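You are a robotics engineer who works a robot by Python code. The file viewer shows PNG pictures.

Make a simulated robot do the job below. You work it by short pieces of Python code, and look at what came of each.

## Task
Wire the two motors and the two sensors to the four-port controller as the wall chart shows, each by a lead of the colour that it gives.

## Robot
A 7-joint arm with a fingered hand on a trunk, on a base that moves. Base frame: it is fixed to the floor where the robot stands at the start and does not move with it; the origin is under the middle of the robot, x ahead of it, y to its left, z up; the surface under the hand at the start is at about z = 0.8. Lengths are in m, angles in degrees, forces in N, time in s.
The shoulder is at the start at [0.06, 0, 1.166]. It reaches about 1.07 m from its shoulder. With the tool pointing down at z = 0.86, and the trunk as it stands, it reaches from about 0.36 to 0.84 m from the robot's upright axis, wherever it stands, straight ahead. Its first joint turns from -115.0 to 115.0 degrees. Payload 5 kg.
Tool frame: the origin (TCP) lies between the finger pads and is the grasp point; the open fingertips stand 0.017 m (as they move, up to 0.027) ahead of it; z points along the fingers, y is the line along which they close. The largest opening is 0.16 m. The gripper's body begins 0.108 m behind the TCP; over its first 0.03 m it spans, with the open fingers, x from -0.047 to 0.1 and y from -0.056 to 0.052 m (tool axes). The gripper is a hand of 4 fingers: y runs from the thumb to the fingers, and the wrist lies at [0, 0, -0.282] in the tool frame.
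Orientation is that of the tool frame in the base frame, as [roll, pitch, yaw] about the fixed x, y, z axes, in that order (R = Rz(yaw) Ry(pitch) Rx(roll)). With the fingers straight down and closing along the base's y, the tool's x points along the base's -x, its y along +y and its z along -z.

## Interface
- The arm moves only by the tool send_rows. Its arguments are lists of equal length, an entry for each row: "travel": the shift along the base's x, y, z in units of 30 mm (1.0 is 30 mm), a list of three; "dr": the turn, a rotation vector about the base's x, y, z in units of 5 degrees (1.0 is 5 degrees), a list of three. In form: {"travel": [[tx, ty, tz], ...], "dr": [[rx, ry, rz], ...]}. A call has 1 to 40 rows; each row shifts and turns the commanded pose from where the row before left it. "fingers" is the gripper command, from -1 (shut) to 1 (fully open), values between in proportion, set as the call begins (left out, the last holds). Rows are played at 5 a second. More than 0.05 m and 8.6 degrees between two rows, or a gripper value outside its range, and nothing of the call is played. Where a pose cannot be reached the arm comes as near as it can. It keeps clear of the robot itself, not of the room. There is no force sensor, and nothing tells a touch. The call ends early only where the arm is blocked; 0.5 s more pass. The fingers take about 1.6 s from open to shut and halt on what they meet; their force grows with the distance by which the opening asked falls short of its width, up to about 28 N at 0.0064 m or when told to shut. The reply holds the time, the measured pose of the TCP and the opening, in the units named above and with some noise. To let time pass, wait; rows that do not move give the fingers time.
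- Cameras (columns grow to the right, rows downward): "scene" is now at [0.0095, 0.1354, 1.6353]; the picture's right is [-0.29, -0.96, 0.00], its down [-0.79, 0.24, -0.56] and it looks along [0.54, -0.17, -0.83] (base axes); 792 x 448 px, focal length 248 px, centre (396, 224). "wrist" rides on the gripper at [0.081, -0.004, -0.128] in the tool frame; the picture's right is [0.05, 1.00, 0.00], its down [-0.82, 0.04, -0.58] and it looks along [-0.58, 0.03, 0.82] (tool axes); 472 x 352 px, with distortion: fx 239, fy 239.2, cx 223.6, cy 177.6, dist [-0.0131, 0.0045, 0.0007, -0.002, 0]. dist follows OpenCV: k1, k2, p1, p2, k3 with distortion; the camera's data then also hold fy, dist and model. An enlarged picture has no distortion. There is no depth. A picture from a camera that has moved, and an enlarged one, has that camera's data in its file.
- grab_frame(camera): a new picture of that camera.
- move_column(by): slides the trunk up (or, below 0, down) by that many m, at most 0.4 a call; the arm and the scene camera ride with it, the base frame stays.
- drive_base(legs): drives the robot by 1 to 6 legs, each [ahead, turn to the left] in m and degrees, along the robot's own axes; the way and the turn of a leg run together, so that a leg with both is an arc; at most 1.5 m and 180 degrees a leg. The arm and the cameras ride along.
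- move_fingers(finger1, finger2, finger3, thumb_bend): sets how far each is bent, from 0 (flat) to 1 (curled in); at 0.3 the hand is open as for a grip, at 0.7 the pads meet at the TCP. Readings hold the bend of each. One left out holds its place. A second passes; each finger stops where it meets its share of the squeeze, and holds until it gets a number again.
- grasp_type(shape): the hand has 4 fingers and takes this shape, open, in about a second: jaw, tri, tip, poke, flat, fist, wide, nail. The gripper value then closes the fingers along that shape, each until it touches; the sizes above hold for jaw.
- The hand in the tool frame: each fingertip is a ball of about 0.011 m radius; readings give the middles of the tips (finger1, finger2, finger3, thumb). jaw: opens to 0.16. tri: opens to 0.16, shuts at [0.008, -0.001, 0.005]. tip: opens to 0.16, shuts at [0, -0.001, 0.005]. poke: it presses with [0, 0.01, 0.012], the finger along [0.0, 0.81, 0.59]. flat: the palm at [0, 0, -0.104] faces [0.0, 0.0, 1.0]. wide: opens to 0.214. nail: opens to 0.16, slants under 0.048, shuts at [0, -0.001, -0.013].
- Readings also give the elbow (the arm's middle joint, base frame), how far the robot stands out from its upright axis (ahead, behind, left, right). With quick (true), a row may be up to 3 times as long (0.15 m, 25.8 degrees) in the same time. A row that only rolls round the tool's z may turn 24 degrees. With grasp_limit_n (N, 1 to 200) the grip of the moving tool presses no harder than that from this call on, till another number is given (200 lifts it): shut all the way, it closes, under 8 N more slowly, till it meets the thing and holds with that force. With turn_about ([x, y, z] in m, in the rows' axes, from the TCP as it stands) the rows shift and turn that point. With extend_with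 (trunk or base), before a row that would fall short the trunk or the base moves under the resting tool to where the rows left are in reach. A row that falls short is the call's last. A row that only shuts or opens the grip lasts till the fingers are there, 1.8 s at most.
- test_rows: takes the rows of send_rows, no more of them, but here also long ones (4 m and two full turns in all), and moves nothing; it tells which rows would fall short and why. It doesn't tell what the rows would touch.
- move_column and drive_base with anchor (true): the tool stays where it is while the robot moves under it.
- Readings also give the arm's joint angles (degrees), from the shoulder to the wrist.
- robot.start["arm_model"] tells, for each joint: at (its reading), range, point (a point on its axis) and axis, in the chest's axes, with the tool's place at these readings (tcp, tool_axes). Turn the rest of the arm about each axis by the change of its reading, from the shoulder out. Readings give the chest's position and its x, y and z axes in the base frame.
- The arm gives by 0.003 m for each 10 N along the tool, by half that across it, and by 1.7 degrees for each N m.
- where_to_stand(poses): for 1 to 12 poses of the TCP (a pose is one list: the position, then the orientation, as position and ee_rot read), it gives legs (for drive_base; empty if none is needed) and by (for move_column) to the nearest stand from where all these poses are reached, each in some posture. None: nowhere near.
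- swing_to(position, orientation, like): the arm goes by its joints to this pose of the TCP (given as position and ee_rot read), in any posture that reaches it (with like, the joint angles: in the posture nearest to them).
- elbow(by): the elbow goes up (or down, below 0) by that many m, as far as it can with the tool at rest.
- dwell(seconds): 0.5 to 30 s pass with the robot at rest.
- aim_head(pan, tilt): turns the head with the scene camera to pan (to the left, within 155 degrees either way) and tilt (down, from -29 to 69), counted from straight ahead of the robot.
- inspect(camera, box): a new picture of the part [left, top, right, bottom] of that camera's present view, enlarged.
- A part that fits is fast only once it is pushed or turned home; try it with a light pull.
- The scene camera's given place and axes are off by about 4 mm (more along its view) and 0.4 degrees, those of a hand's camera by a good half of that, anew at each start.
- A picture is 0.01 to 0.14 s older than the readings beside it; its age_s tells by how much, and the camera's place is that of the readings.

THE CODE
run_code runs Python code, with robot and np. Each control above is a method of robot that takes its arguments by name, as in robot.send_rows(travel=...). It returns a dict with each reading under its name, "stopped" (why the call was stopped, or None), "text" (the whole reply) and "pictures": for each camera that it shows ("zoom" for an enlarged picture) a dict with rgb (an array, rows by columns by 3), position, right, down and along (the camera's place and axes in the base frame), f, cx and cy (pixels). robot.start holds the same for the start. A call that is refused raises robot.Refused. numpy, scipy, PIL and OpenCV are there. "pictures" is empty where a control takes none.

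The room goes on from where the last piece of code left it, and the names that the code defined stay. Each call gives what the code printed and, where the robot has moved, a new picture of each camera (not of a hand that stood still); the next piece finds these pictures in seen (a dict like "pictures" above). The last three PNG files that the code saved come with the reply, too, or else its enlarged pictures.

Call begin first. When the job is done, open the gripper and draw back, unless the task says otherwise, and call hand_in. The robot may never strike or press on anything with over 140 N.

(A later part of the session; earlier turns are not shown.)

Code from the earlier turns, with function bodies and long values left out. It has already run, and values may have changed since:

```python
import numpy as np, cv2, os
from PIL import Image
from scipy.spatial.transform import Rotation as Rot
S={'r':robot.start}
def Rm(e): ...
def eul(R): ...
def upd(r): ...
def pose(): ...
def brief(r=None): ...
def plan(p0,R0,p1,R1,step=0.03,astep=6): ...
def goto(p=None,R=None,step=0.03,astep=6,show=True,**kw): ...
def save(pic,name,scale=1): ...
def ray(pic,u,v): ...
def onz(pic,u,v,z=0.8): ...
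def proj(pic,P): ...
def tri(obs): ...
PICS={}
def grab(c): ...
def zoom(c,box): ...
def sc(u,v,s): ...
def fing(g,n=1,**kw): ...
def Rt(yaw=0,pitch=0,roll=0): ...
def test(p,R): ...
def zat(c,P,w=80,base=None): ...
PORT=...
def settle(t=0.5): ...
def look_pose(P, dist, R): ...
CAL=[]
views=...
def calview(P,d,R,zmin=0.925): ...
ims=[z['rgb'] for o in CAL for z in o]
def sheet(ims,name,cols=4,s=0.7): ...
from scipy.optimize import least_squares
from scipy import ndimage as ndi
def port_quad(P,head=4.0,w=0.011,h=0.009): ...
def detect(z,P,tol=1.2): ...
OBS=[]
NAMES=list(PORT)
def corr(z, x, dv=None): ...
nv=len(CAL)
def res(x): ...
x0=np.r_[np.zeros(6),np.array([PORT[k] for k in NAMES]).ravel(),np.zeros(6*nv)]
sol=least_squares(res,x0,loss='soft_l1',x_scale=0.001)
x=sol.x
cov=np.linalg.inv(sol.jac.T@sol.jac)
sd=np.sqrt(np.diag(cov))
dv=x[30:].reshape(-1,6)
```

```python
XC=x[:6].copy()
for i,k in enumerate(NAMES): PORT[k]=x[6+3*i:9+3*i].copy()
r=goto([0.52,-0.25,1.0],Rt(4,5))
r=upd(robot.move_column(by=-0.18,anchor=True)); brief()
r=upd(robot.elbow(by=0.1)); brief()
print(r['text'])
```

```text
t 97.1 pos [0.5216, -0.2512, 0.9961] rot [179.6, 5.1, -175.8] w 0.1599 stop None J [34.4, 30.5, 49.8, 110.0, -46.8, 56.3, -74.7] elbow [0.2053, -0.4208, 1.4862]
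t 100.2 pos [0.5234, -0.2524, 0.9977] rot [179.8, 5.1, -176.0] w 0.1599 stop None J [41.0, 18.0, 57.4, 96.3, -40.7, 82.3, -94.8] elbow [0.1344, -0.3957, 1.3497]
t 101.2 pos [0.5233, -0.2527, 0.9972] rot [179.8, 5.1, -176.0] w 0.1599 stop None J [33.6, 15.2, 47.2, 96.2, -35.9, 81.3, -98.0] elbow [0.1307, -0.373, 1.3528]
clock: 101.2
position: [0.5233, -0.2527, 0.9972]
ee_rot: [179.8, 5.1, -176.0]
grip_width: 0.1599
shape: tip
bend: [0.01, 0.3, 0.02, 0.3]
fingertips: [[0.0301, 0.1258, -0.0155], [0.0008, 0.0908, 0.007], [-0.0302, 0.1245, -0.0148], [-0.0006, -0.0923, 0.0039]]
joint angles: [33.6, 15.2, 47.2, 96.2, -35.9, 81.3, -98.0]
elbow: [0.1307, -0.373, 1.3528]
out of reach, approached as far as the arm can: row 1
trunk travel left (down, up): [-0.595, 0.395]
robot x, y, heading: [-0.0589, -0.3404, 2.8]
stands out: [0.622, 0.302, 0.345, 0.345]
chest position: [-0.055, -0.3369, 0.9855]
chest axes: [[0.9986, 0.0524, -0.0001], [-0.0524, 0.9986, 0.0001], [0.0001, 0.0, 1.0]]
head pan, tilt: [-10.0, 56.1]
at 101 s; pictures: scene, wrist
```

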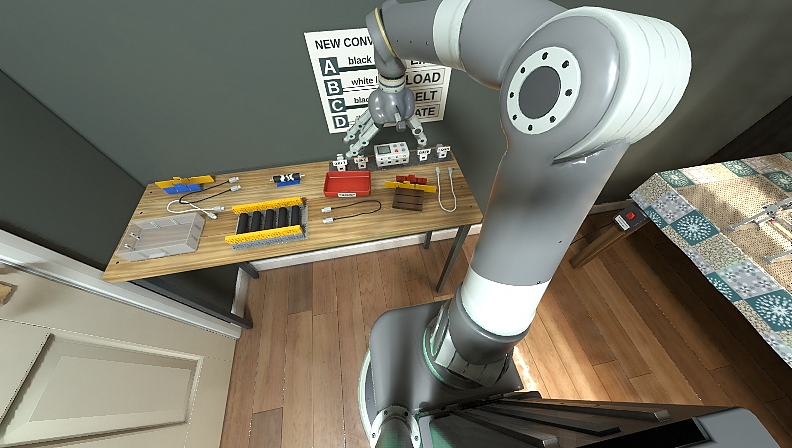

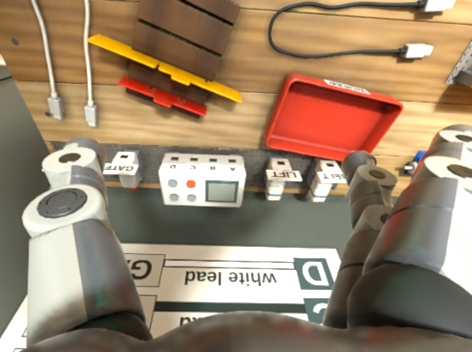

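```python
PL=[]
def view2(P,d,R,zmin):
    o=calview(P,d,R,zmin); base=grab('wrist')
    for nm,c in (('R',[0.597,-0.474,0.807]),('L',[0.601,-0.429,0.807])):
        u,v=proj(base,c)
        if 115<u<340 and 20<v<300:
            z=zat('wrist',c,78,base); z['view']=len(CAL)-1; z['nm']=nm; PL.append(z)
c=[0.62,-0.43,0.82]
view2(c,0.25,Rt(4,-10),0.92)
view2(c,0.28,Rt(4,10,25),0.96)
view2(c,0.28,Rt(4,10,-25),0.96)
view2(c,0.28,Rt(4,40),0.93)
view2([0.60,-0.45,0.81],0.22,Rt(4,0),0.90)
view2([0.60,-0.45,0.81],0.25,Rt(45,10),0.91)
view2([0.60,-0.45,0.81],0.25,Rt(-40,10),0.91)
sheet([z['rgb'] for z in PL],'a.png',4,0.75)
```

```text
t 103.2 pos [0.5645, -0.4347, 0.9252] rot [-179.9, -10.2, -176.2] w 0.1599 stop None J [34.9, 35.1, 34.8, 78.2, -51.0, 99.9, -120.6] elbow [0.227, -0.4426, 1.2832]
t 105.4 pos [0.4521, -0.5326, 0.961] rot [155.4, 10.3, -175.7] w 0.1599 stop None J [77.9, 22.1, 46.2, 98.5, -14.3, 85.9, -155.3] elbow [0.0734, -0.4914, 1.3331]
t 108.2 pos [0.4521, -0.368, 0.962] rot [-155.0, 10.1, -176.1] w 0.1599 stop None J [57.2, 0.7, 66.1, 119.1, -50.8, 68.8, -82.2] elbow [0.0449, -0.3265, 1.3709]
t 113.6 pos [0.3278, -0.4177, 0.9482] rot [-165.3, 23.4, -174.2] w 0.1599 stop None J [94.7, 73.3, 133.1, 147.1, -112.9, 119.5, -71.8] elbow [0.0219, -0.6935, 1.1235]
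t 116.3 pos [0.5263, -0.46, 0.9007] rot [-180.0, 0.1, -176.0] w 0.1599 stop None J [69.6, 69.3, 99.1, 97.8, -107.7, 117.7, -99.6] elbow [0.1828, -0.6499, 1.13]
t 118.9 pos [0.5212, -0.5348, 0.9141] rot [-179.9, 9.7, -134.9] w 0.1599 stop None J [81.1, 71.5, 102.1, 97.1, -101.6, 109.6, -147.6] elbow [0.1142, -0.6825, 1.1162]
t 122.9 pos [0.5102, -0.3799, 0.912] rot [180.0, 10.3, 140.0] w 0.1599 stop None J [64.8, 71.1, 106.2, 110.3, -118.7, 121.7, -40.5] elbow [0.2096, -0.6348, 1.1197]
at 123 s; pictures: scene, wrist, a.png
```

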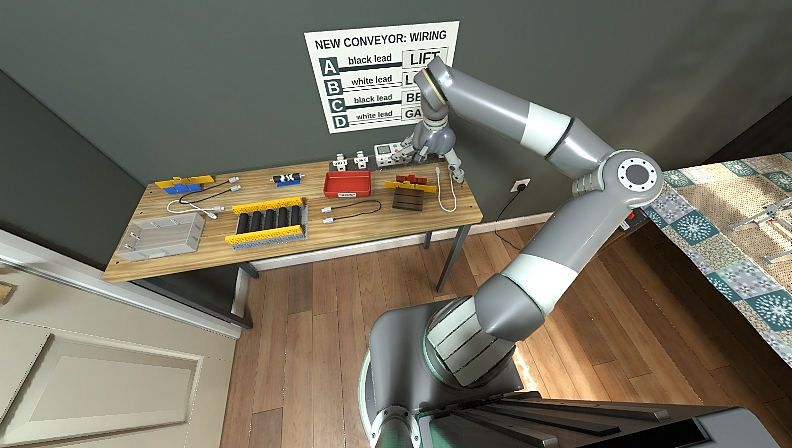

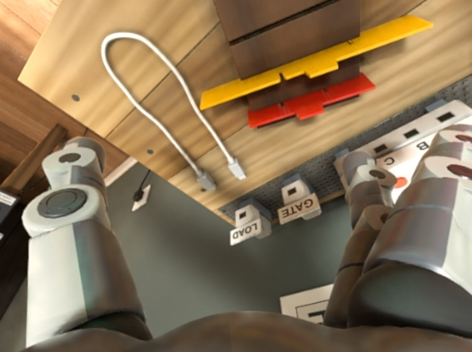

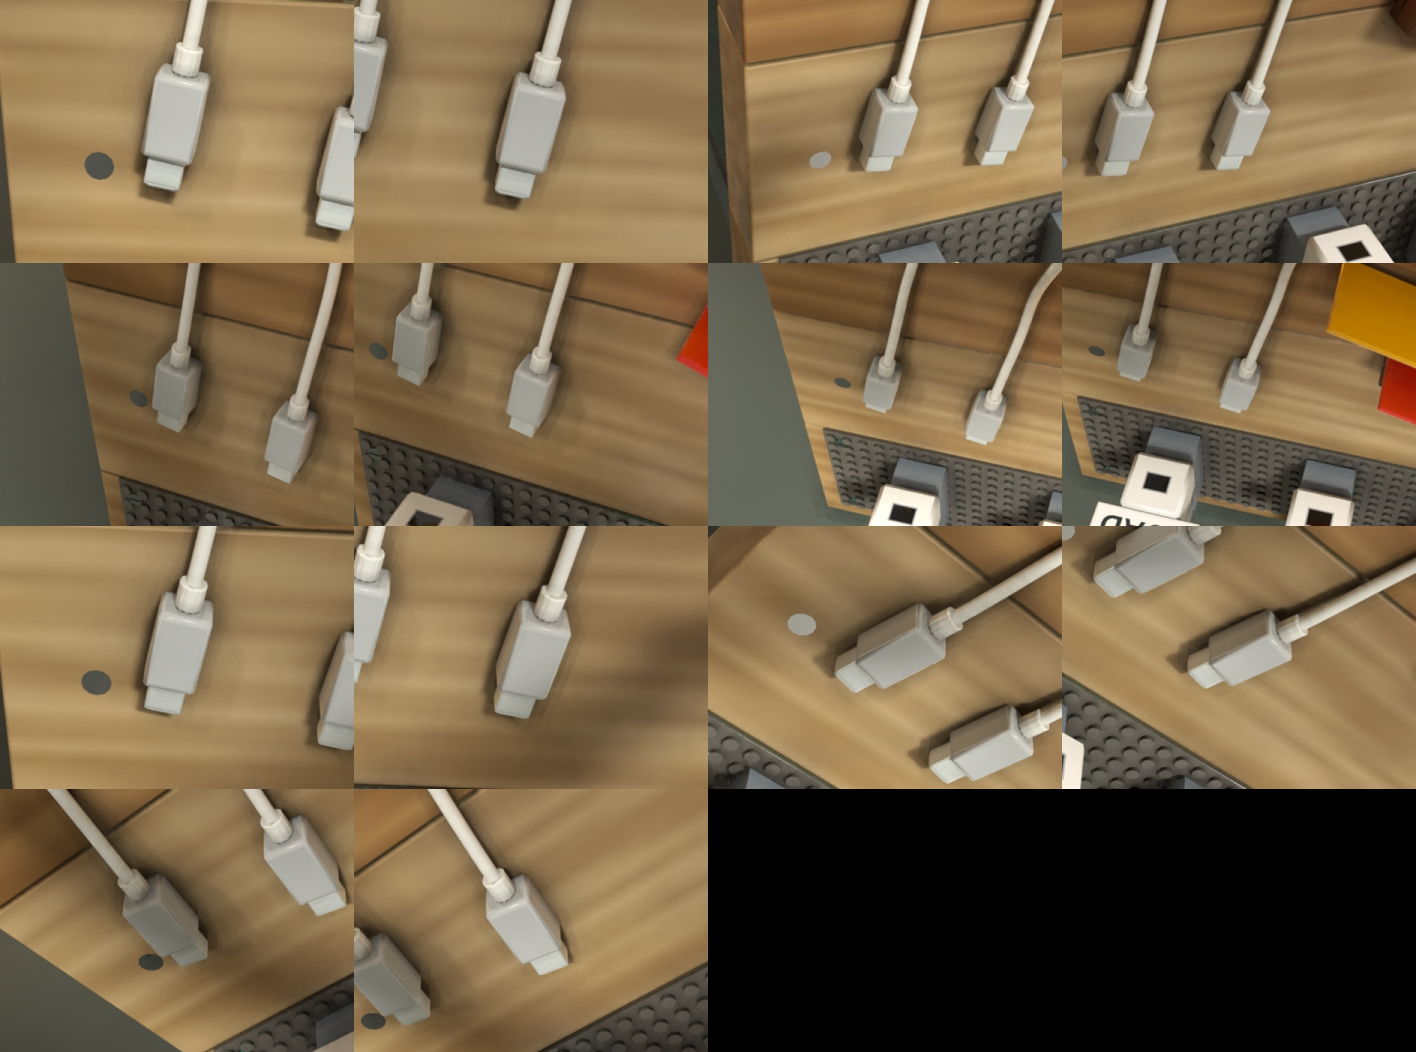

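```python
OBS=[]
for vi,o in enumerate(CAL):
    for z in o:
        zc=corr(z,XC)
        for k in z['grp']:
            d=detect(zc,PORT[k],0.5)
            if d is not None: OBS.append((vi,z,k,d[0],d[1],d[2]))
nv=len(CAL); print(len(OBS),[(o[0],o[2]) for o in OBS if o[0]>8])
x0=np.r_[XC,np.array([PORT[k] for k in NAMES]).ravel(),np.zeros(6*nv)]
sol=least_squares(res,x0,loss='soft_l1',x_scale=0.001)
x=sol.x; print('cam rot deg',np.degrees(x[:3]),'t',x[3:6]); 
cov=np.linalg.inv(sol.jac.T@sol.jac); sd=np.sqrt(np.diag(cov)); print('sd',np.degrees(sd[:3]),sd[3:6])
for i,k in enumerate(NAMES): print(k,x[6+3*i:9+3*i],sd[6+3*i:9+3*i])
print(np.round(res(x)[:2*len(OBS)]*0.5,1)); dv=x[30:].reshape(-1,6); print(np.c_[np.degrees(dv[:,:3]),dv[:,3:]*1000])
print('area',np.mean([o[4] for o in OBS])*99)
```

```text
85 [(9, 'GATE'), (9, 'LOAD'), (10, 'A'), (10, 'B'), (10, 'C'), (10, 'D'), (10, 'GATE'), (10, 'LOAD'), (11, 'B'), (11, 'C'), (11, 'D'), (11, 'GATE'), (11, 'LOAD'), (12, 'A'), (12, 'B'), (12, 'C'), (12, 'D'), (12, 'GATE'), (12, 'LOAD'), (13, 'GATE'), (13, 'LOAD'), (14, 'A'), (14, 'B'), (14, 'C'), (14, 'D'), (14, 'LIFT'), (14, 'GATE'), (14, 'LOAD'), (15, 'GATE'), (15, 'LOAD')]
cam rot deg [-0.0212  0.1122  0.1597] t [-0.0018 -0.001  -0.0038]
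sd [0.0792 0.0848 0.0733] [0.0006 0.0006 0.0006]
BELT [ 0.6252 -0.0791  0.8362] [0.0006 0.0005 0.0008]
LIFT [ 0.6302 -0.1538  0.8361] [0.0005 0.0004 0.0007]
A [ 0.6352 -0.2267  0.8361] [0.0004 0.0004 0.0007]
B [ 0.6371 -0.2546  0.836 ] [0.0004 0.0004 0.0007]
C [ 0.639  -0.2826  0.8361] [0.0004 0.0004 0.0007]
D [ 0.6409 -0.3105  0.836 ] [0.0004 0.0004 0.0007]
GATE [ 0.6458 -0.3834  0.8361] [0.0003 0.0004 0.0007]
LOAD [ 0.6509 -0.4583  0.8361] [0.0004 0.0005 0.0007]
[-0.1  0.1 -0.   0.1  0.1 -0.   0.  -0.2 -0.2  0.1  0.2 -0.   0.   0.
 -0.  -0.   0.1 -0.2  0.1 -0.1 -0.4 -0.  -0.   0.   0.1  0.1  0.1  0.
  0.2  0.   0.2  0.   0.1  0.  -0.1 -0.  -0.8  0.   0.  -0.   0.  -0.
  0.   0.  -0.   0.  -0.1 -0.1 -0.   0.2  0.1  0.   0.  -0.   0.  -0.
  0.   0.  -0.1  0.  -0.1  0.1  0.  -0.  -0.1  0.1  0.   0.1  0.   0.1
 -0.1  0.1 -0.1  0.1  0.1 -0.1 -0.  -0.1 -0.   0.  -0.1 -0.1 -0.1  0.
  0.3  0.1 -0.1 -0.1 -0.1 -0.1 -0.1 -0.   0.1  0.   0.2 -0.2  0.1  0.1
  0.2 -0.1  0.1 -0.  -0.   0.  -0.2  0.1  0.1  0.1  0.1 -0.1 -0.1  0.1
  0.2 -0.1  0.2 -0.   0.1  0.   0.   0.  -0.1  0.  -0.3  0.1 -0.1 -0.1
 -0.1 -0.  -0.1  0.  -0.   0.   0.1 -0.   0.  -0.  -0.1 -0.1 -0.1 -0.
 -0.   0.   0.   0.   0.1  0.   0.1  0.2  0.4 -0.3 -0.5  0.1  0.  -0.
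 -0.  -0.1  0.  -0.  -0.  -0.  -0.1  0.1 -0.   0.1  0.1  0.1 -0.2 -0.
  0.2 -0.1]
[[ 0.07   -0.0185 -0.0641  0.2937 -0.0057 -0.0503]
 [-0.0329  0.1451 -0.0199 -0.0348 -0.4993 -0.4619]
 [ 0.0338 -0.0274  0.0604 -0.8306 -0.0515  0.3337]
 [ 0.0586 -0.0691  0.0353  0.0489  0.8784  0.2661]
 [-0.0091 -0.1003 -0.0474  0.2533 -0.1254  0.2132]
 [-0.0053 -0.0305  0.0194  0.0302 -0.0443  0.2058]
 [ 0.0458 -0.0242  0.0293  0.0354  0.2082  0.0658]
 [-0.1202  0.251   0.0188 -0.5572 -0.4632 -0.2974]
 [ 0.0596 -0.0158  0.0534  0.1137  0.5769 -0.0128]
 [ 0.06    0.0009  0.0059  0.0467  0.2974 -0.0484]
 [ 0.0046  0.0256 -0.1087  0.0022 -0.3606 -0.0546]
 [-0.0185  0.0334 -0.1377  0.0037 -0.1938 -0.0868]
 [-0.0112 -0.2498  0.045   0.1414  0.0795  0.1079]
 [-0.053   0.0644  0.0324 -0.7067 -0.1301 -0.0935]
 [ 0.0181 -0.0367 -0.0615  0.095   0.1358  0.0822]
 [ 0.0384  0.0796  0.0519 -0.0368  0.1119 -0.2978]]
area 81.76394645683924
at 123 s; pictures: none, as the robot has not moved
```

```python
XC=x[:6].copy(); DV=x[30:].reshape(-1,6).copy()
for i,k in enumerate(NAMES): PORT[k]=x[6+3*i:9+3*i].copy()
HEAD=3.88
from scipy.spatial import ConvexHull
def bevbox(x0,x1,W,H,b):
    pts=[]
    for sx,xx in ((-1,x0),(1,x1)):
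        for sy in (-1,1):
            for sz in (-1,1):
                pts+=[[xx,sy*(W/2-b),sz*(H/2-b)],[xx-sx*b,sy*W/2,sz*(H/2-b)],[xx-sx*b,sy*(W/2-b),sz*H/2]]
    return np.array(pts)
def cyl(x0,x1,r,n=12):
    a=np.arange(n)*2*np.pi/n
    return np.array([[xx,r*np.cos(t),r*np.sin(t)] for xx in (x0,x1) for t in a])
DIM=np.array([0.024,0.015,0.013,0.009,0.010,0.008,0.007,0.003])
def parts(D):
    return [bevbox(-D[0],0,D[1],D[2],0.0010),bevbox(-0.002,D[3],D[4],D[5],0.0005),cyl(-D[0]-D[6],-D[0],D[7])]
def Rp(q): return Rot.from_euler('ZYX',q[3:6],degrees=True).as_matrix()   # yaw, pitch(down +), roll
def pj(z,P):
    d=np.asarray(P)-z['position']; c=d@np.array([z['right'],z['down'],z['along']]).T
    return np.c_[z['cx']+z['f']*c[:,0]/c[:,2],z['cy']+z['f']*c[:,1]/c[:,2]]
def sil(z,q,D,sp=3.0,use=(0,1,2)):
    ps=parts(D); R=Rp(q); uv=[pj(z,p@R.T+q[:3]) for p in ps]; hs=[ConvexHull(u).vertices for u in uv]; out=[]
    for i in use:
        h=hs[i]
        for a,b in zip(h,np.roll(h,-1)):
            e=uv[i][b]-uv[i][a]; L=np.linalg.norm(e)
            if L<4: continue
            n=np.array([e[1],-e[0]])/L
            for t in (np.arange(int(L/sp))+0.5)/max(1,int(L/sp)):
                p=uv[i][a]+t*e
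                if any(cv2.pointPolygonTest(uv[j][hs[j]].astype(np.float32),(float(p[0]),float(p[1])),True)>-2 for j in range(3) if j!=i): continue
                out.append((i,a,b,t,p,n))
    return out
def samp(img,P): return ndi.map_coordinates(img,[P[...,1],P[...,0]],order=1,mode='nearest')
def grayness(z):
    a=np.asarray(z['rgb']).astype(np.float32); return cv2.GaussianBlur(a[...,2]/(a[...,0]+8),(0,0),0.7)
def match(z,q,D,rng,G,signed=True,use=(0,1,2),minv=0.015,mask=None):
    M=[]; s=np.arange(-rng,rng+0.01,0.25)
    for i,a,b,t,p,n in sil(z,q,D,use=use):
        if mask is not None and not mask(p): continue
        P=p+s[:,None]*n
        if signed: g=samp(G,P-0.75*n)-samp(G,P+0.75*n)
        else: g=np.sqrt(sum((samp(c,P-0.75*n)-samp(c,P+0.75*n))**2 for c in G))
        k=np.argmax(g*np.exp(-0.5*(s/rng/1.2)**2))
        if g[k]>minv and 0<k<len(s)-1: M.append((i,a,b,t,P[k],n))
    return M
def mres(z,q,D,M):
    if not M: return np.zeros(0)
    ps=parts(D); R=Rp(q); P=np.array([ps[i][a]*(1-t)+ps[i][b]*t for i,a,b,t,_,_ in M])@R.T+q[:3]
    return np.sum((pj(z,P)-np.array([m[4] for m in M]))*np.array([m[5] for m in M]),1)
def overlay(z,q,D=None,s=2,ports=(),M=None):
    D=DIM if D is None else D
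    im=cv2.resize(np.asarray(z['rgb']).astype(np.uint8),None,fx=s,fy=s,interpolation=cv2.INTER_CUBIC)
    f=lambda u:np.round(((u+0.5)*s-0.5)*16).astype(np.int32)
    if q is not None:
        for p in parts(D):
            u=pj(z,p@Rp(q).T+q[:3]); cv2.polylines(im,[f(u[ConvexHull(u).vertices])],True,(255,0,0),1,cv2.LINE_AA,4)
    for k in ports:
        cv2.polylines(im,[f(pj(z,port_quad(PORT[k] if isinstance(k,str) else k,HEAD,0.0102,0.008)))],True,(0,255,0),1,cv2.LINE_AA,4)
    if M:
        for m in M: cv2.circle(im,tuple(int(a) for a in f(m[4])),16,(0,255,255),-1,cv2.LINE_AA,4)
    return im
ZS=[corr(z,XC,DV[z['view']]) for z in PL]; GS=[grayness(z) for z in ZS]
# first guess from blob centres
def blobc(z,G,guess):
    u=proj(z,guess); m=ndi.binary_opening(G>0.8,np.ones((25,25))); lab,n=ndi.label(m); cs=np.array(ndi.center_of_mass(m,lab,range(1,n+1)))[:,::-1]
    return cs[np.argmin(np.linalg.norm(cs-u,axis=1))]
Q={}
for nm,g in (('R',[0.597,-0.474,0.807]),('L',[0.601,-0.429,0.807])):
    ob=[(z,*blobc(z,G,g)) for z,G in zip(ZS,GS) if z['nm']==nm and z['view'] in (9,13,14,15)]
    P,e=tri(ob); print(nm,P,e); Q[nm]=np.r_[P+[0.009,-0.001,0],-7,0,0]
D=DIM.copy()
for rng in (12,8,5,3,2,2):
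    Ms=[match(z,Q[z['nm']],D,rng,G) for z,G in zip(ZS,GS)]
    def f(v):
        qq={'R':v[:6],'L':v[6:12]}
        return np.concatenate([mres(z,qq[z['nm']],v[12:],M) for z,M in zip(ZS,Ms)]+[(v[12:]-DIM)/0.002])
    so=least_squares(f,np.r_[Q['R'],Q['L'],D],loss='soft_l1',f_scale=0.7,x_scale=np.r_[[.001]*3,[1]*3,[.001]*3,[1]*3,[.001]*8]); v=so.x; Q={'R':v[:6],'L':v[6:12]}; D=v[12:]
    print(rng,np.median(np.abs(so.fun)),D*1000)
print(Q)
sheet([overlay(z,Q[z['nm']],D,1) for z in ZS],'a.png',4,0.8)
```

```text
R [ 0.5914 -0.4756  0.8112] [0.0006538867930866876, 0.0017355855520878396, 0.0009018596161031828, 0.0016647819275548677]
L [ 0.5967 -0.43    0.8105] [0.0006754854861095595, 0.0001196226449847084, 0.0002714297920510497, 0.0008103347577236509]
12 0.7633631510389653 [22.0183 12.898  12.9603  8.8074  9.176   4.9527  7.1965  3.0259]
8 0.4701455041477077 [22.0093 12.9936 12.1494  8.5322  9.3625  7.068   7.1554  3.4479]
5 0.47032208854239455 [22.009  12.9886 12.1529  8.4744  9.3512  7.3068  7.0571  3.4621]
3 0.48104106832676546 [22.0134 12.9918 12.1534  8.467   9.3405  7.3214  7.0379  3.4685]
2 0.2717363458426287 [22.0226 12.9893 12.1537  8.4626  9.34    7.3252  7.0285  3.4697]
2 0.26068203203248064 [22.0175 12.9882 12.1584  8.4678  9.3388  7.3253  7.0247  3.4716]
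{'R': array([ 0.602 , -0.4773,  0.8064, -7.8831,  0.3449, -0.3811]), 'L': array([ 0.6084, -0.4317,  0.8063, -7.7165,  0.2551, -0.4419])}
at 123 s; pictures: a.png
```

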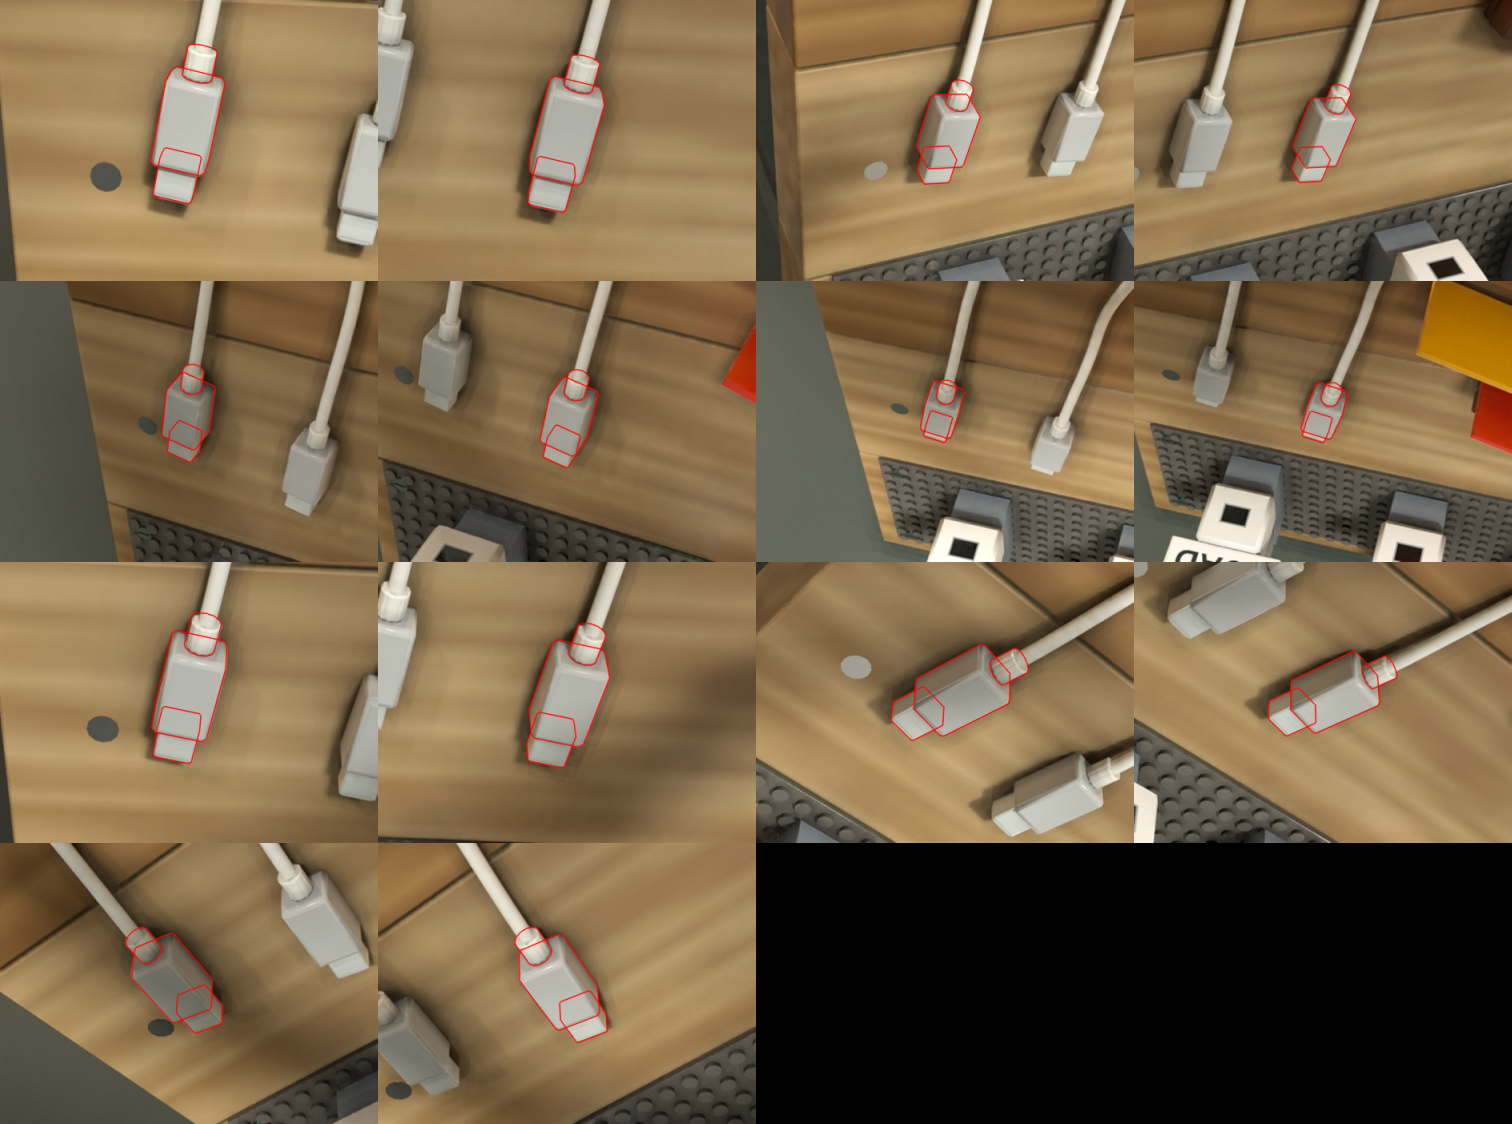

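```python
DIM=D.copy()
AM=robot.start['arm_model']
def fk(J,r=None,allp=False):
    r=r or S['r']; T=np.eye(4); pts=[]
    for j in range(7):
        a=np.array(AM['axis'][j]);a/=np.linalg.norm(a);p=np.array(AM['point'][j])
        pts.append(T[:3,:3]@p+T[:3,3])
        R=Rot.from_rotvec(a*np.radians(J[j]-AM['at'][j])).as_matrix(); M=np.eye(4);M[:3,:3]=R;M[:3,3]=p-R@p; T=T@M
    C=np.array(r['chest axes']).T; c=np.array(r['chest position'])
    P=C@(T[:3,:3]@np.array(AM['tcp'])+T[:3,3])+c; R=C@T[:3,:3]@np.array(AM['tool_axes']).T
    return (P,R,np.array(pts)@C.T+c) if allp else (P,R)
P,R=fk(S['r']['joint angles']); print(P,eul(R)); brief()
LIM=np.array(AM['range'])
def ik(p,R,J0,w=0.002,r=None):
    def f(J):
        P,Rr=fk(J,r); return np.r_[(P-p)*1000,Rot.from_matrix(Rr@R.T).as_rotvec(degrees=True)*5,(J-J0)*w]
    so=least_squares(f,np.clip(J0,LIM[:,0]+3,LIM[:,1]-3),bounds=(LIM[:,0]+2,LIM[:,1]-2)); return so.x,np.linalg.norm(so.fun[:6])
def reach(p,R,frm=None):
    p0,R0=frm or pose(); t,d=plan(p0,R0,p,R,0.04,8)
    if len(t)>40: t,d=plan(p0,R0,p,R,0.08,16)
    r=robot.test_rows(travel=t,dr=d); return r['text']
def go(p=None,R=None,**kw):
    p0,R0=pose(); p=p0 if p is None else np.array(p,float); R=R0 if R is None else R
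    t=reach(p,R)
    if 'every row is in reach' not in t: raise RuntimeError(t[:700])
    r=goto(p,R,**kw)
    if r['stopped'] or 'out of reach' in r['text']: raise RuntimeError(str(r['stopped'])+r['text'])
    return r
go([0.5,-0.3,1.02],Rt(4,0))
r=upd(robot.elbow(by=0.18)); brief()
for hd in (60,80,100,110,130):
    for J0 in ([0,30,30,100,-40,80,-150],[30,70,100,100,-100,110,-150],[-60,50,-60,100,40,80,-150]):
        J,e=ik(np.array([0.45,-0.04,0.816]),Rt(hd,5),np.array(J0,float)); print(hd,np.round(J),round(e,1))
```

```text
[ 0.509  -0.38    0.9117] [-179.8893   10.0396  140.1249]
t 123.4 pos [0.5101, -0.3799, 0.9119] rot [-179.9, 10.1, 140.2] w 0.1599 stop None J [64.8, 71.2, 106.2, 110.3, -118.6, 121.7, -40.6] elbow [0.2096, -0.6348, 1.1197]
t 126.0 pos [0.5003, -0.2991, 1.0203] rot [179.5, 0.1, -176.0] w 0.1599 stop None J [56.1, 58.7, 107.2, 94.3, -101.8, 127.4, -89.5] elbow [0.2316, -0.5698, 1.1954]
t 128.4 pos [0.4996, -0.298, 1.0197] rot [179.8, -0.1, -175.8] w 0.1599 stop None J [48.2, 17.1, 59.7, 94.1, -42.3, 92.5, -105.1] elbow [0.1201, -0.4007, 1.3482]
60 [  -4.   26.   30.  108.  -29.   53. -120.] 0.0
60 [  27.   79.   97.  108. -114.  108.  -99.] 0.0
60 [ -75.   38.  -61.  108.   27.   65. -170.] 0.0
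80 [   0.   28.   35.  107.  -31.   55. -140.] 0.0
80 [  27.   77.   96.  107. -110.  105. -120.] 0.0
80 [ -51.   26.  -27.  107.    6.   56. -170.] 0.0
100 [   4.   30.   40.  105.  -35.   58. -159.] 0.0
100 [  27.   76.   95.  105. -106.  104. -141.] 0.0
100 [ -13.   26.   18.  105.  -19.   56. -170.] 0.0
110 [   6.   32.   42.  104.  -37.   60. -168.] 0.0
110 [  27.   75.   94.  104. -105.  104. -151.] 0.0
110 [   3.   31.   39.  104.  -34.   60. -170.] 0.0
130 [  26.   65.   85.  103.  -90.   92. -170.] 3.7
130 [  26.   65.   85.  103.  -90.   92. -170.] 3.7
130 [  26.   65.   85.  103.  -90.   92. -170.] 3.7
at 128 s; pictures: scene, wrist
```

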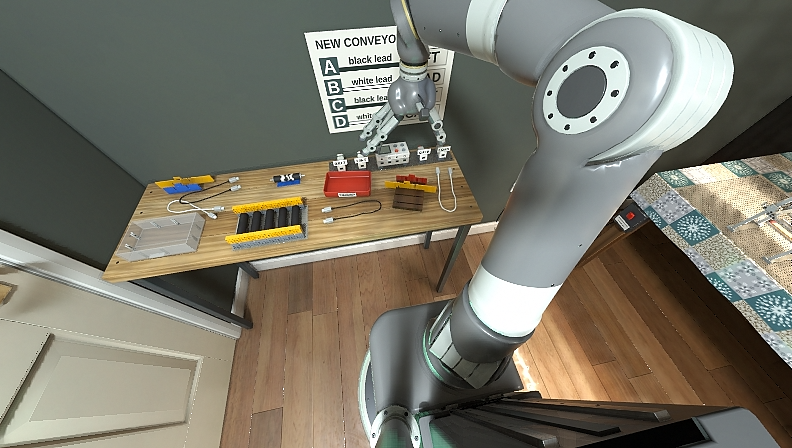

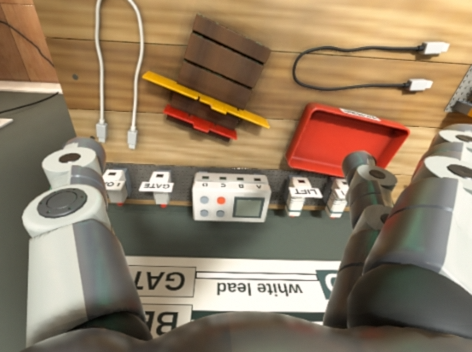

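```python
def wz(P,w=78,base=None): return corr(zat('wrist',P,w,base),XC)
go([0.53,-0.33,0.95],Rt(4,0)); settle()
za=wz([0.585,-0.33,0.83],200); save(za,'a.png',2)
go([0.47,-0.36,0.95],Rt(30,20)); settle()
zb=wz([0.585,-0.33,0.83],200); save(zb,'b.png',2)
```

```text
t 129.6 pos [0.527, -0.3315, 0.9489] rot [179.9, 0.0, -176.4] w 0.1599 stop None J [46.3, 24.3, 55.6, 96.7, -44.9, 83.2, -100.4] elbow [0.1584, -0.43, 1.3273]
t 132.0 pos [0.4734, -0.3613, 0.9496] rot [-179.9, 20.0, -149.9] w 0.1599 stop None J [87.5, -4.2, 71.0, 120.7, 8.7, 56.2, -162.1] elbow [0.0414, -0.312, 1.3685]
at 132 s; pictures: scene, wrist, a.png, b.png
```

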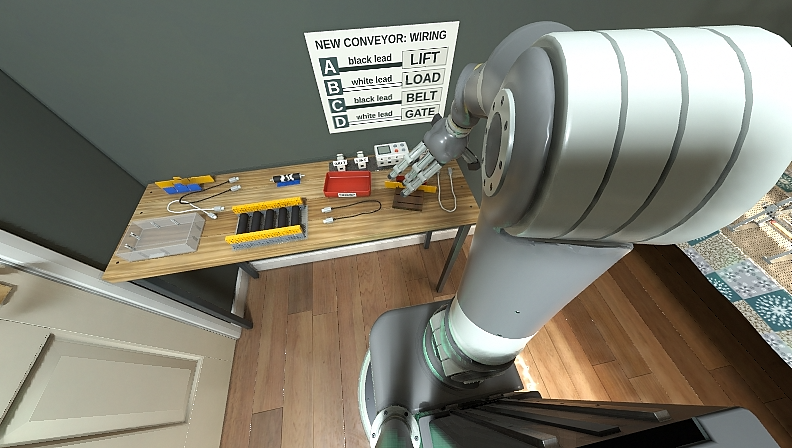

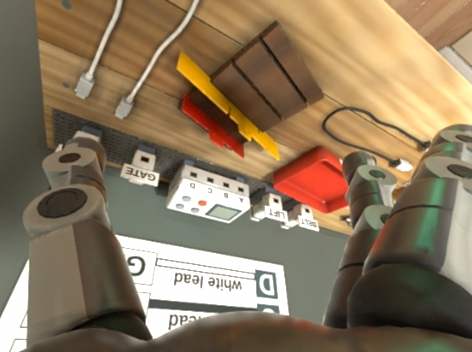

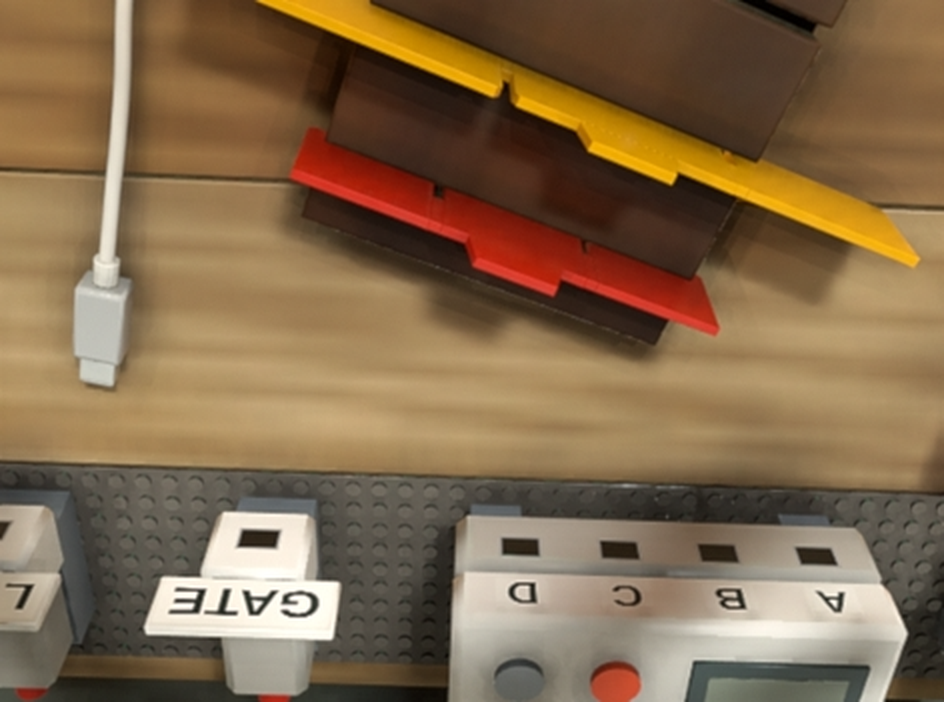

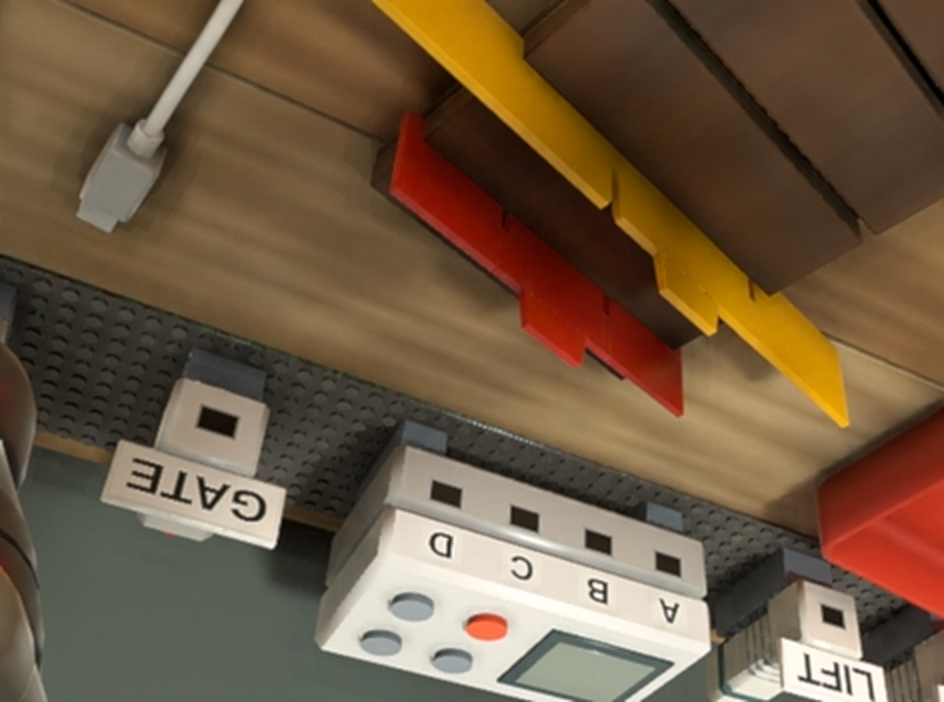

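```python
for nm,(a_,b_) in dict(yend=((915,265),(843,426)),ytab=((672,184),(711,335)),rend=((716,334),(679,416)),rtab=((554,296),(577,367)),rend2=((291,180),(391,196)),blk=((758,160),(770,294)),
   lab1=((146,633),(103,501)),lab2=((331,639),(272,548)),lab3=((161,577),(120,439)),red=((615,682),(487,627)),ctl=((463,573),(396,509)),ctl2=((455,615),(385,555))).items():
    print(nm,tri([(za,*sc(*a_,2)),(zb,*sc(*b_,2))]))
go([0.55,-0.25,0.97],Rt(20,10))
go([0.46,-0.10,0.95],Rt(70,5))
go([0.45,-0.075,0.90],Rt(100,10)); settle()
base=grab('wrist')
zk=wz([0.445,-0.025,0.807],130,base); save(zk,'a.png',2)
```

```text
yend (array([ 0.5455, -0.2286,  0.835 ]), [0.0001540676732200679, 0.0001540676732200287])
ytab (array([ 0.5276, -0.2929,  0.847 ]), [0.0005388453313759101, 0.0005388453313758488])
rend (array([ 0.5687, -0.2716,  0.8353]), [0.0003519632990239461, 0.0003519632990237604])
rtab (array([ 0.5571, -0.3142,  0.8465]), [0.0006545393170094441, 0.0006545393170092357])
rend2 (array([ 0.5396, -0.3762,  0.8378]), [0.00034952171274638724, 0.00034952171274624466])
blk (array([ 0.5317, -0.2661,  0.8136]), [0.00011412136304414488, 0.00011412136304402372])
lab1 (array([ 0.6492, -0.4065,  0.8725]), [0.0005978587223434838, 0.0005978587223432979])
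lab2 (array([ 0.6471, -0.36  ,  0.8717]), [0.0005515607605179067, 0.0005515607605179547])
lab3 (array([ 0.6481, -0.4073,  0.8522]), [0.000596792867011742, 0.0005967928670118376])
red (array([ 0.6577, -0.2841,  0.8688]), [0.0004800081185866888, 0.0004800081185866871])
ctl (array([ 0.6411, -0.3268,  0.8485]), [0.0006694483415455982, 0.0006694483415455397])
ctl2 (array([ 0.6398, -0.3288,  0.8667]), [0.0007220979207664188, 0.0007220979207664767])
t 133.9 pos [0.5481, -0.2487, 0.9697] rot [179.9, 9.9, -160.0] w 0.1599 stop None J [45.2, 22.2, 62.5, 99.0, -41.8, 72.6, -104.5] elbow [0.1475, -0.4188, 1.3377]
t 136.2 pos [0.4596, -0.1021, 0.9529] rot [-179.8, 5.2, -110.0] w 0.1599 stop None J [35.3, 27.1, 73.2, 102.5, -47.7, 78.4, -134.4] elbow [0.1815, -0.4005, 1.3233]
t 137.9 pos [0.4502, -0.0731, 0.9001] rot [179.9, 9.9, -79.8] w 0.1599 stop None J [33.8, 37.7, 75.5, 104.8, -52.0, 73.7, -156.9] elbow [0.2296, -0.4246, 1.2854]
at 138 s; pictures: scene, wrist, a.png
```

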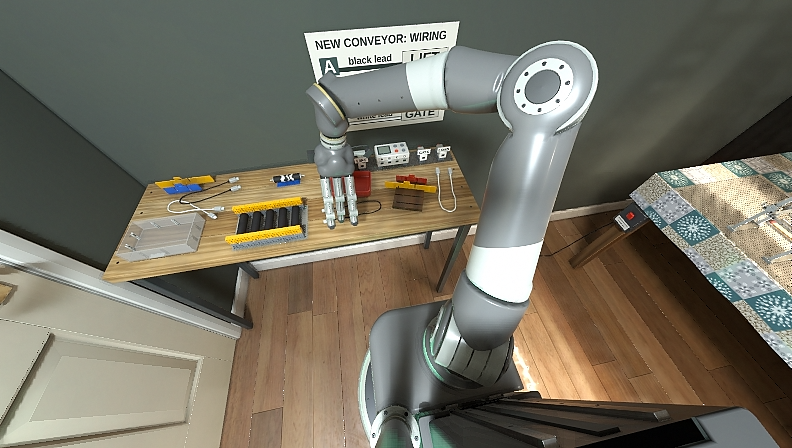

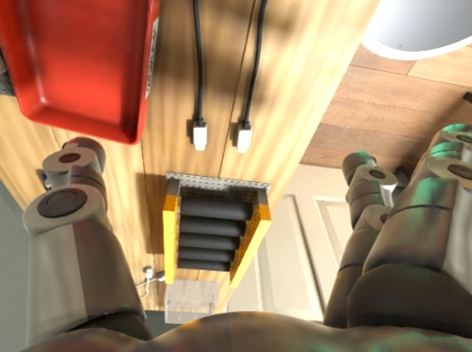

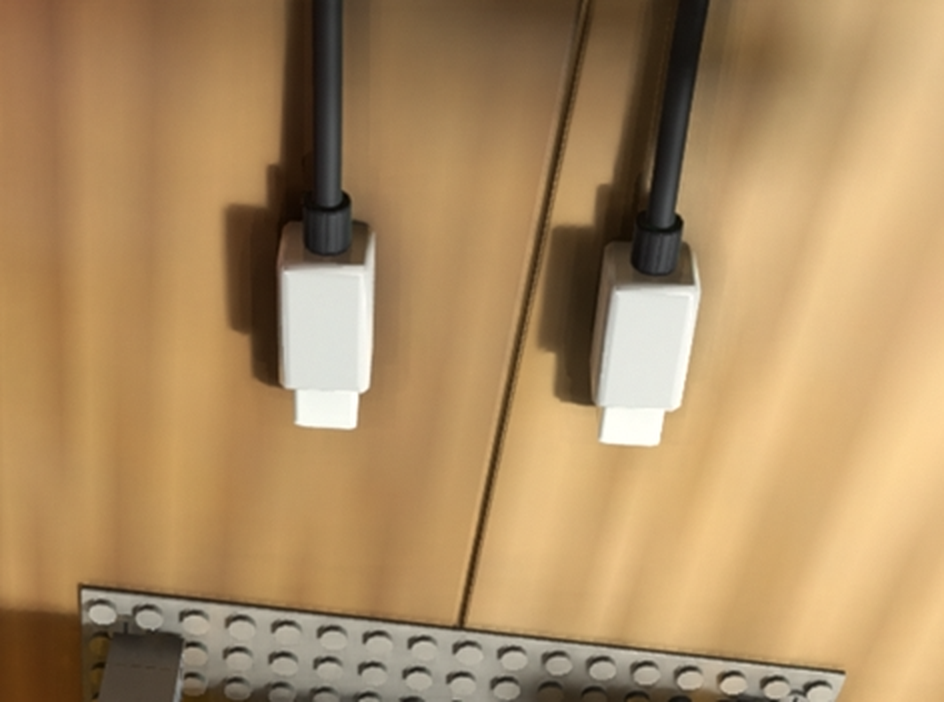

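```python
def chans(z):
    a=np.asarray(z['rgb']).astype(np.float32); L=np.log(a+12)
    return [cv2.GaussianBlur(c,(0,0),0.7) for c in (L.mean(2)*0.25,(L[...,2]-L[...,0]))]
def fitq(zs,q0,sig=(0.01,0.01,0.01,20,20,20),prior=None,rngs=(12,8,5,3,2),mode='gray',use=(0,1),masks=None,D=None,verbose=True):
    D=DIM if D is None else D
    if isinstance(zs,dict): zs=[zs]
    Gs=[grayness(z) if mode=='gray' else chans(z) for z in zs]; q=np.array(q0,float); pr=np.array(q0 if prior is None else prior,float); sig=np.array(sig,float)
    for rng in rngs:
        Ms=[match(z,q,D,rng,G,signed=(mode=='gray'),use=use,mask=None if masks is None else masks[i]) for i,(z,G) in enumerate(zip(zs,Gs))]
        def f(v):
            r=np.concatenate([mres(z,v,D,M) for z,M in zip(zs,Ms)]); c=max(0.5,rng/4)
            r=np.sign(r)*c*np.sqrt(np.log1p((r/c)**2))
            return np.r_[r,(v-pr)/sig]
        so=least_squares(f,q,x_scale=np.r_[[.001]*3,[1]*3]); q=so.x
    r=np.concatenate([mres(z,q,D,M) for z,M in zip(zs,Ms)]); sd=np.sqrt(np.diag(np.linalg.inv(so.jac.T@so.jac)))
    if verbose: print('q',np.round(q[:3],4),np.round(q[3:],1),'n',len(r),'med',round(float(np.median(np.abs(r))),2),'sd',np.round(sd[:3]*1000,2),np.round(sd[3:],1))
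    S['M']=Ms
    return q
def guess_flat(z,nose,rear,s=2):
    # nose: middle of the top front edge of the body; rear: middle of its top rear edge
    a=onz(z,*sc(*nose,s),0.8123); b=onz(z,*sc(*rear,s),0.8123); d=a-b
    return np.r_[a[:2],0.8063,np.degrees(np.arctan2(d[1],d[0])),0,0]
FLAT=(0.005,0.005,0.0002,10,0.5,0.5)
qf=fitq(zk,guess_flat(zk,(324,390),(326,265)),FLAT)
qn=fitq(zk,guess_flat(zk,(637,408),(653,287)),FLAT)
fitq(zk,qf);fitq(zk,qn)
Image.fromarray(np.vstack([overlay(zk,qf)[100:520],overlay(zk,qn)[100:520]])).save('a.png')
for uv in ((148,100),(137,142),(25,110),(156,30)): print(onz(corr(base,XC),*uv,0.825))
for uv in ((165,172),(270,185)): print(onz(corr(base,XC),*uv,0.803))
```

```text
q [ 0.4671 -0.0182  0.8063] [99.1  0.   0.3] n 73 med 0.23 sd [0.06 0.19 0.2 ] [0.3 0.5 0.4]
q [ 0.4218 -0.0254  0.8063] [99.   0.1 -0.2] n 72 med 0.2 sd [0.08 0.18 0.2 ] [0.3 0.5 0.4]
q [ 0.4672 -0.0193  0.8078] [99.   1.2  0.1] n 74 med 0.04 sd [0.12 1.36 1.77] [0.3 1.6 0.9]
q [ 0.4223 -0.0266  0.808 ] [99.2  1.7 -0.1] n 72 med 0.04 sd [0.45 1.25 1.72] [0.4 1.5 1. ]
[ 0.5177 -0.0658  0.825 ]
[ 0.5279 -0.0183  0.825 ]
[ 0.6231 -0.032   0.825 ]
[ 0.5127 -0.1205  0.825 ]
[0.5016 0.039  0.803 ]
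[0.368  0.0318 0.803 ]
at 138 s; pictures: a.png
```

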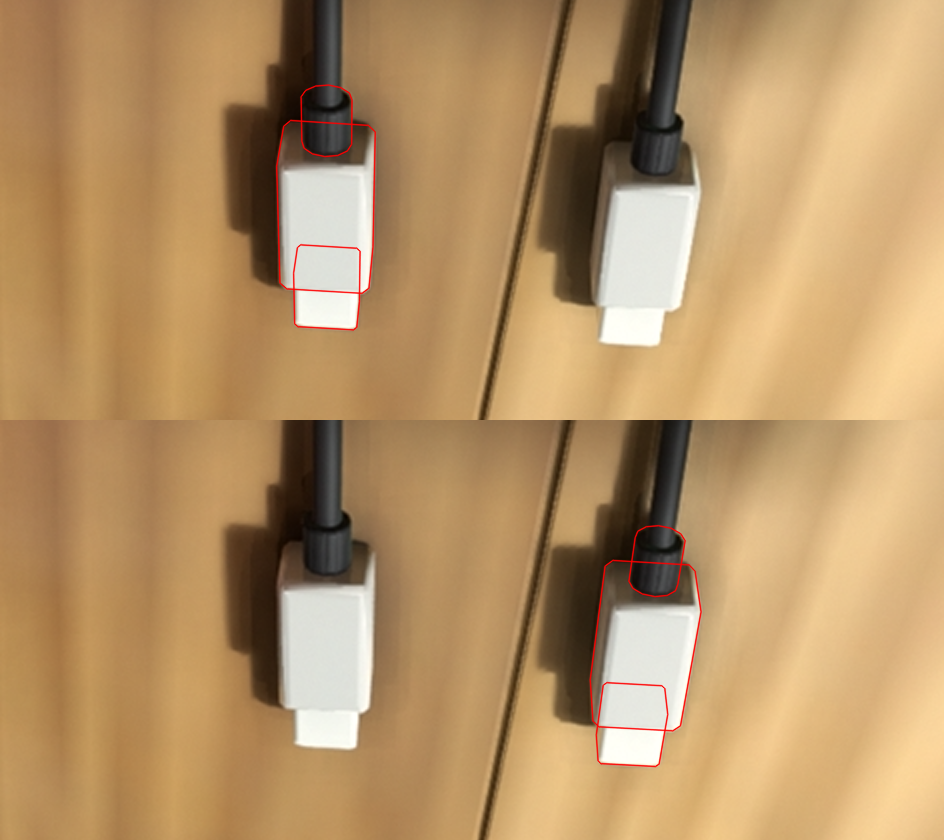

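```python
DIM[6]=0.006
def fine(p,R=None,tol=0.0003,n=3,atol=0.25):
    for i in range(n):
        p0,R0=pose(); Rr=R0 if R is None else R
        e=np.array(p)-p0; a=Rot.from_matrix(Rr@R0.T).as_rotvec(degrees=True)
        if np.linalg.norm(e)<tol and np.linalg.norm(a)<atol: break
        if np.linalg.norm(a)<atol: a=a*0
        upd(robot.send_rows(travel=[(e/0.03).tolist(),[0,0,0]],dr=[(a/5).tolist(),[0,0,0]]))
    print('fine err mm',np.round((np.array(p)-pose()[0])*1000,1),'rot',S['r']['ee_rot'],'J',S['r']['joint angles'])
def grasp_pose(q,gam=20,pitch=15,mid=(-0.02355,-0.00195),zc=0.8113):
    R=Rt(q[3]+gam,pitch); a=np.radians(q[3]); 
    c=np.r_[q[:2]+np.array([[np.cos(a),-np.sin(a)],[np.sin(a),np.cos(a)]])@np.array(mid),zc]
    return c-R@np.array([0,-0.0012,0.0056]),R
pg,Rg=grasp_pose(qf); print(pg)
fing(-0.6,1); fing(-0.74,1)
print(reach(pg+[0,0,0.03],Rg))
go(pg+[0,0,0.04],Rg); settle(); brief(); fine(pg+[0,0,0.04],Rg)
```

```text
[ 0.4724 -0.043   0.8167]
g -0.6 w 0.032 bend [0.02, 0.63, 0.04, 0.62] tips [[0.0304, 0.1234, -0.0127], [-0.0002, 0.0244, 0.0058], [-0.0296, 0.1198, -0.0112], [0.0002, -0.0283, 0.0044]]
g -0.74 w 0.0195 bend [0.05, 0.66, 0.03, 0.65] tips [[0.0296, 0.1193, -0.0111], [-0.0003, 0.0191, 0.0065], [-0.03, 0.1233, -0.0136], [0.0008, -0.0219, 0.0042]]
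every row is in reach
fingertips at the last pose, as now bent (base frame): [[0.384, -0.13, 0.848], [0.456, -0.051, 0.84], [0.353, -0.081, 0.866], [0.492, -0.032, 0.842]]
t 143.9 pos [0.4734, -0.0451, 0.857] rot [-179.8, 15.0, -60.7] w 0.0202 stop None J [29.5, 54.5, 78.4, 98.2, -64.8, 80.0, -172.7] elbow [0.3078, -0.4401, 1.2026]
t 144.4 pos [0.4736, -0.0449, 0.8565] rot [-179.8, 15.1, -60.8] w 0.0202 stop None J [29.5, 54.4, 78.4, 98.4, -64.7, 79.8, -172.4] elbow [0.3078, -0.4401, 1.2026]
fine err mm [ 0.7 -0.4  1.2] rot [179.5, 15.0, -61.0] J [28.8, 54.4, 78.0, 97.9, -64.6, 80.4, -172.5]
at 146 s; pictures: scene, wrist
```

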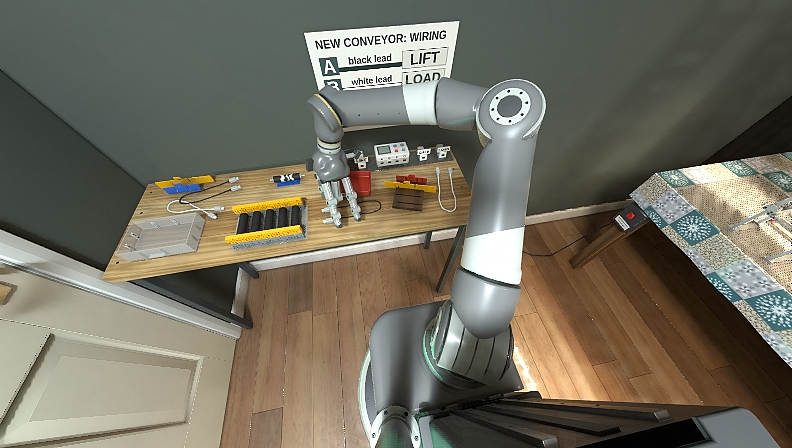

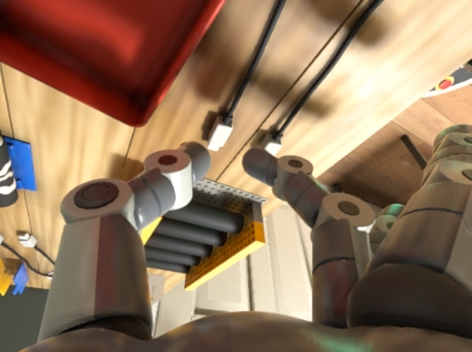

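```python
def rel(d=(0,0,0),a=(0,0,0),n=1,hold=1,**kw):
    return upd(robot.send_rows(travel=[(np.array(d)/n/0.03).tolist()]*n+[[0,0,0]]*hold,dr=[(np.array(a)/n/5).tolist()]*n+[[0,0,0]]*hold,**kw))
def meas():
    z=wz(qf[:3],78); q=fitq(z,qf,(0.005,0.005,0.0001,5,0.3,0.3),verbose=False,rngs=(10,6,3,2)); return q
pp=pose()[0]; cum=np.zeros(3)
for d in [(0,0,0),(0,0,0),(0.0005,0,0),(0.0005,0,0),(0.0005,0,0),(-0.0005,0,0),(-0.0005,0,0),(-0.0005,0,0),(0,0.001,0),(0,-0.001,0),(0,0,0.001),(0,0,-0.001),(0,0,0)]:
    rel(d); cum+=d; q=meas(); print(cum*1000,np.round((pose()[0]-pp)*1000,1),S['r']['ee_rot'],'plug',np.round((q[:3]-qf[:3])*1000,2),round(q[3],1))
```

```text
[0. 0. 0.] [-0.1 -0.1  0. ] [179.4, 14.9, -61.0] plug [-0.25 -1.38  0.1 ] 98.9
[0. 0. 0.] [-0.2 -0.2  0. ] [179.4, 14.9, -61.0] plug [-0.2  -1.39  0.07] 98.9
[0.5 0.  0. ] [0.4 0.1 2.4] [179.4, 15.0, -61.0] plug [ 1.34 -0.8   0.07] 98.9
[1. 0. 0.] [0.4 0.2 2.2] [179.4, 14.9, -61.0] plug [ 1.38 -0.82  0.06] 98.9
[1.5 0.  0. ] [0.4 0.2 2.2] [179.4, 14.9, -61.0] plug [ 1.36 -0.82  0.06] 98.9
[1. 0. 0.] [ 1.7 -1.2  0.4] [179.4, 15.0, -61.0] plug [ 1.18 -0.7  -0.01] 98.9
[0.5 0.  0. ] [ 1.6 -0.3  0.6] [179.4, 14.9, -61.0] plug [-0.55 -1.26  0.04] 99.0
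[0. 0. 0.] [ 1.7 -0.3  0.6] [179.4, 14.9, -61.0] plug [-0.61 -1.12  0.04] 99.0
[0. 1. 0.] [1.4 1.7 0.3] [179.4, 14.9, -61.0] plug [ 0.14 -1.22  0.04] 99.0
[0. 0. 0.] [ 1.  -0.4  0.2] [179.4, 15.0, -61.0] plug [ 0.01 -1.39  0.01] 99.0
[0. 0. 1.] [ 1.  -0.3  0.2] [179.4, 14.9, -61.0] plug [ 0.02 -1.43 -0.  ] 99.0
[0. 0. 0.] [ 0.9 -0.4 -0.8] [179.4, 14.9, -61.0] plug [ 0.77 -0.67  0.04] 98.9
[0. 0. 0.] [ 0.9 -0.6 -0.8] [179.4, 14.9, -61.0] plug [ 0.64 -0.6   0.05] 98.9
at 153 s; pictures: scene, wrist, 279_zoom.png, 282_zoom.png, 285_zoom.png
```

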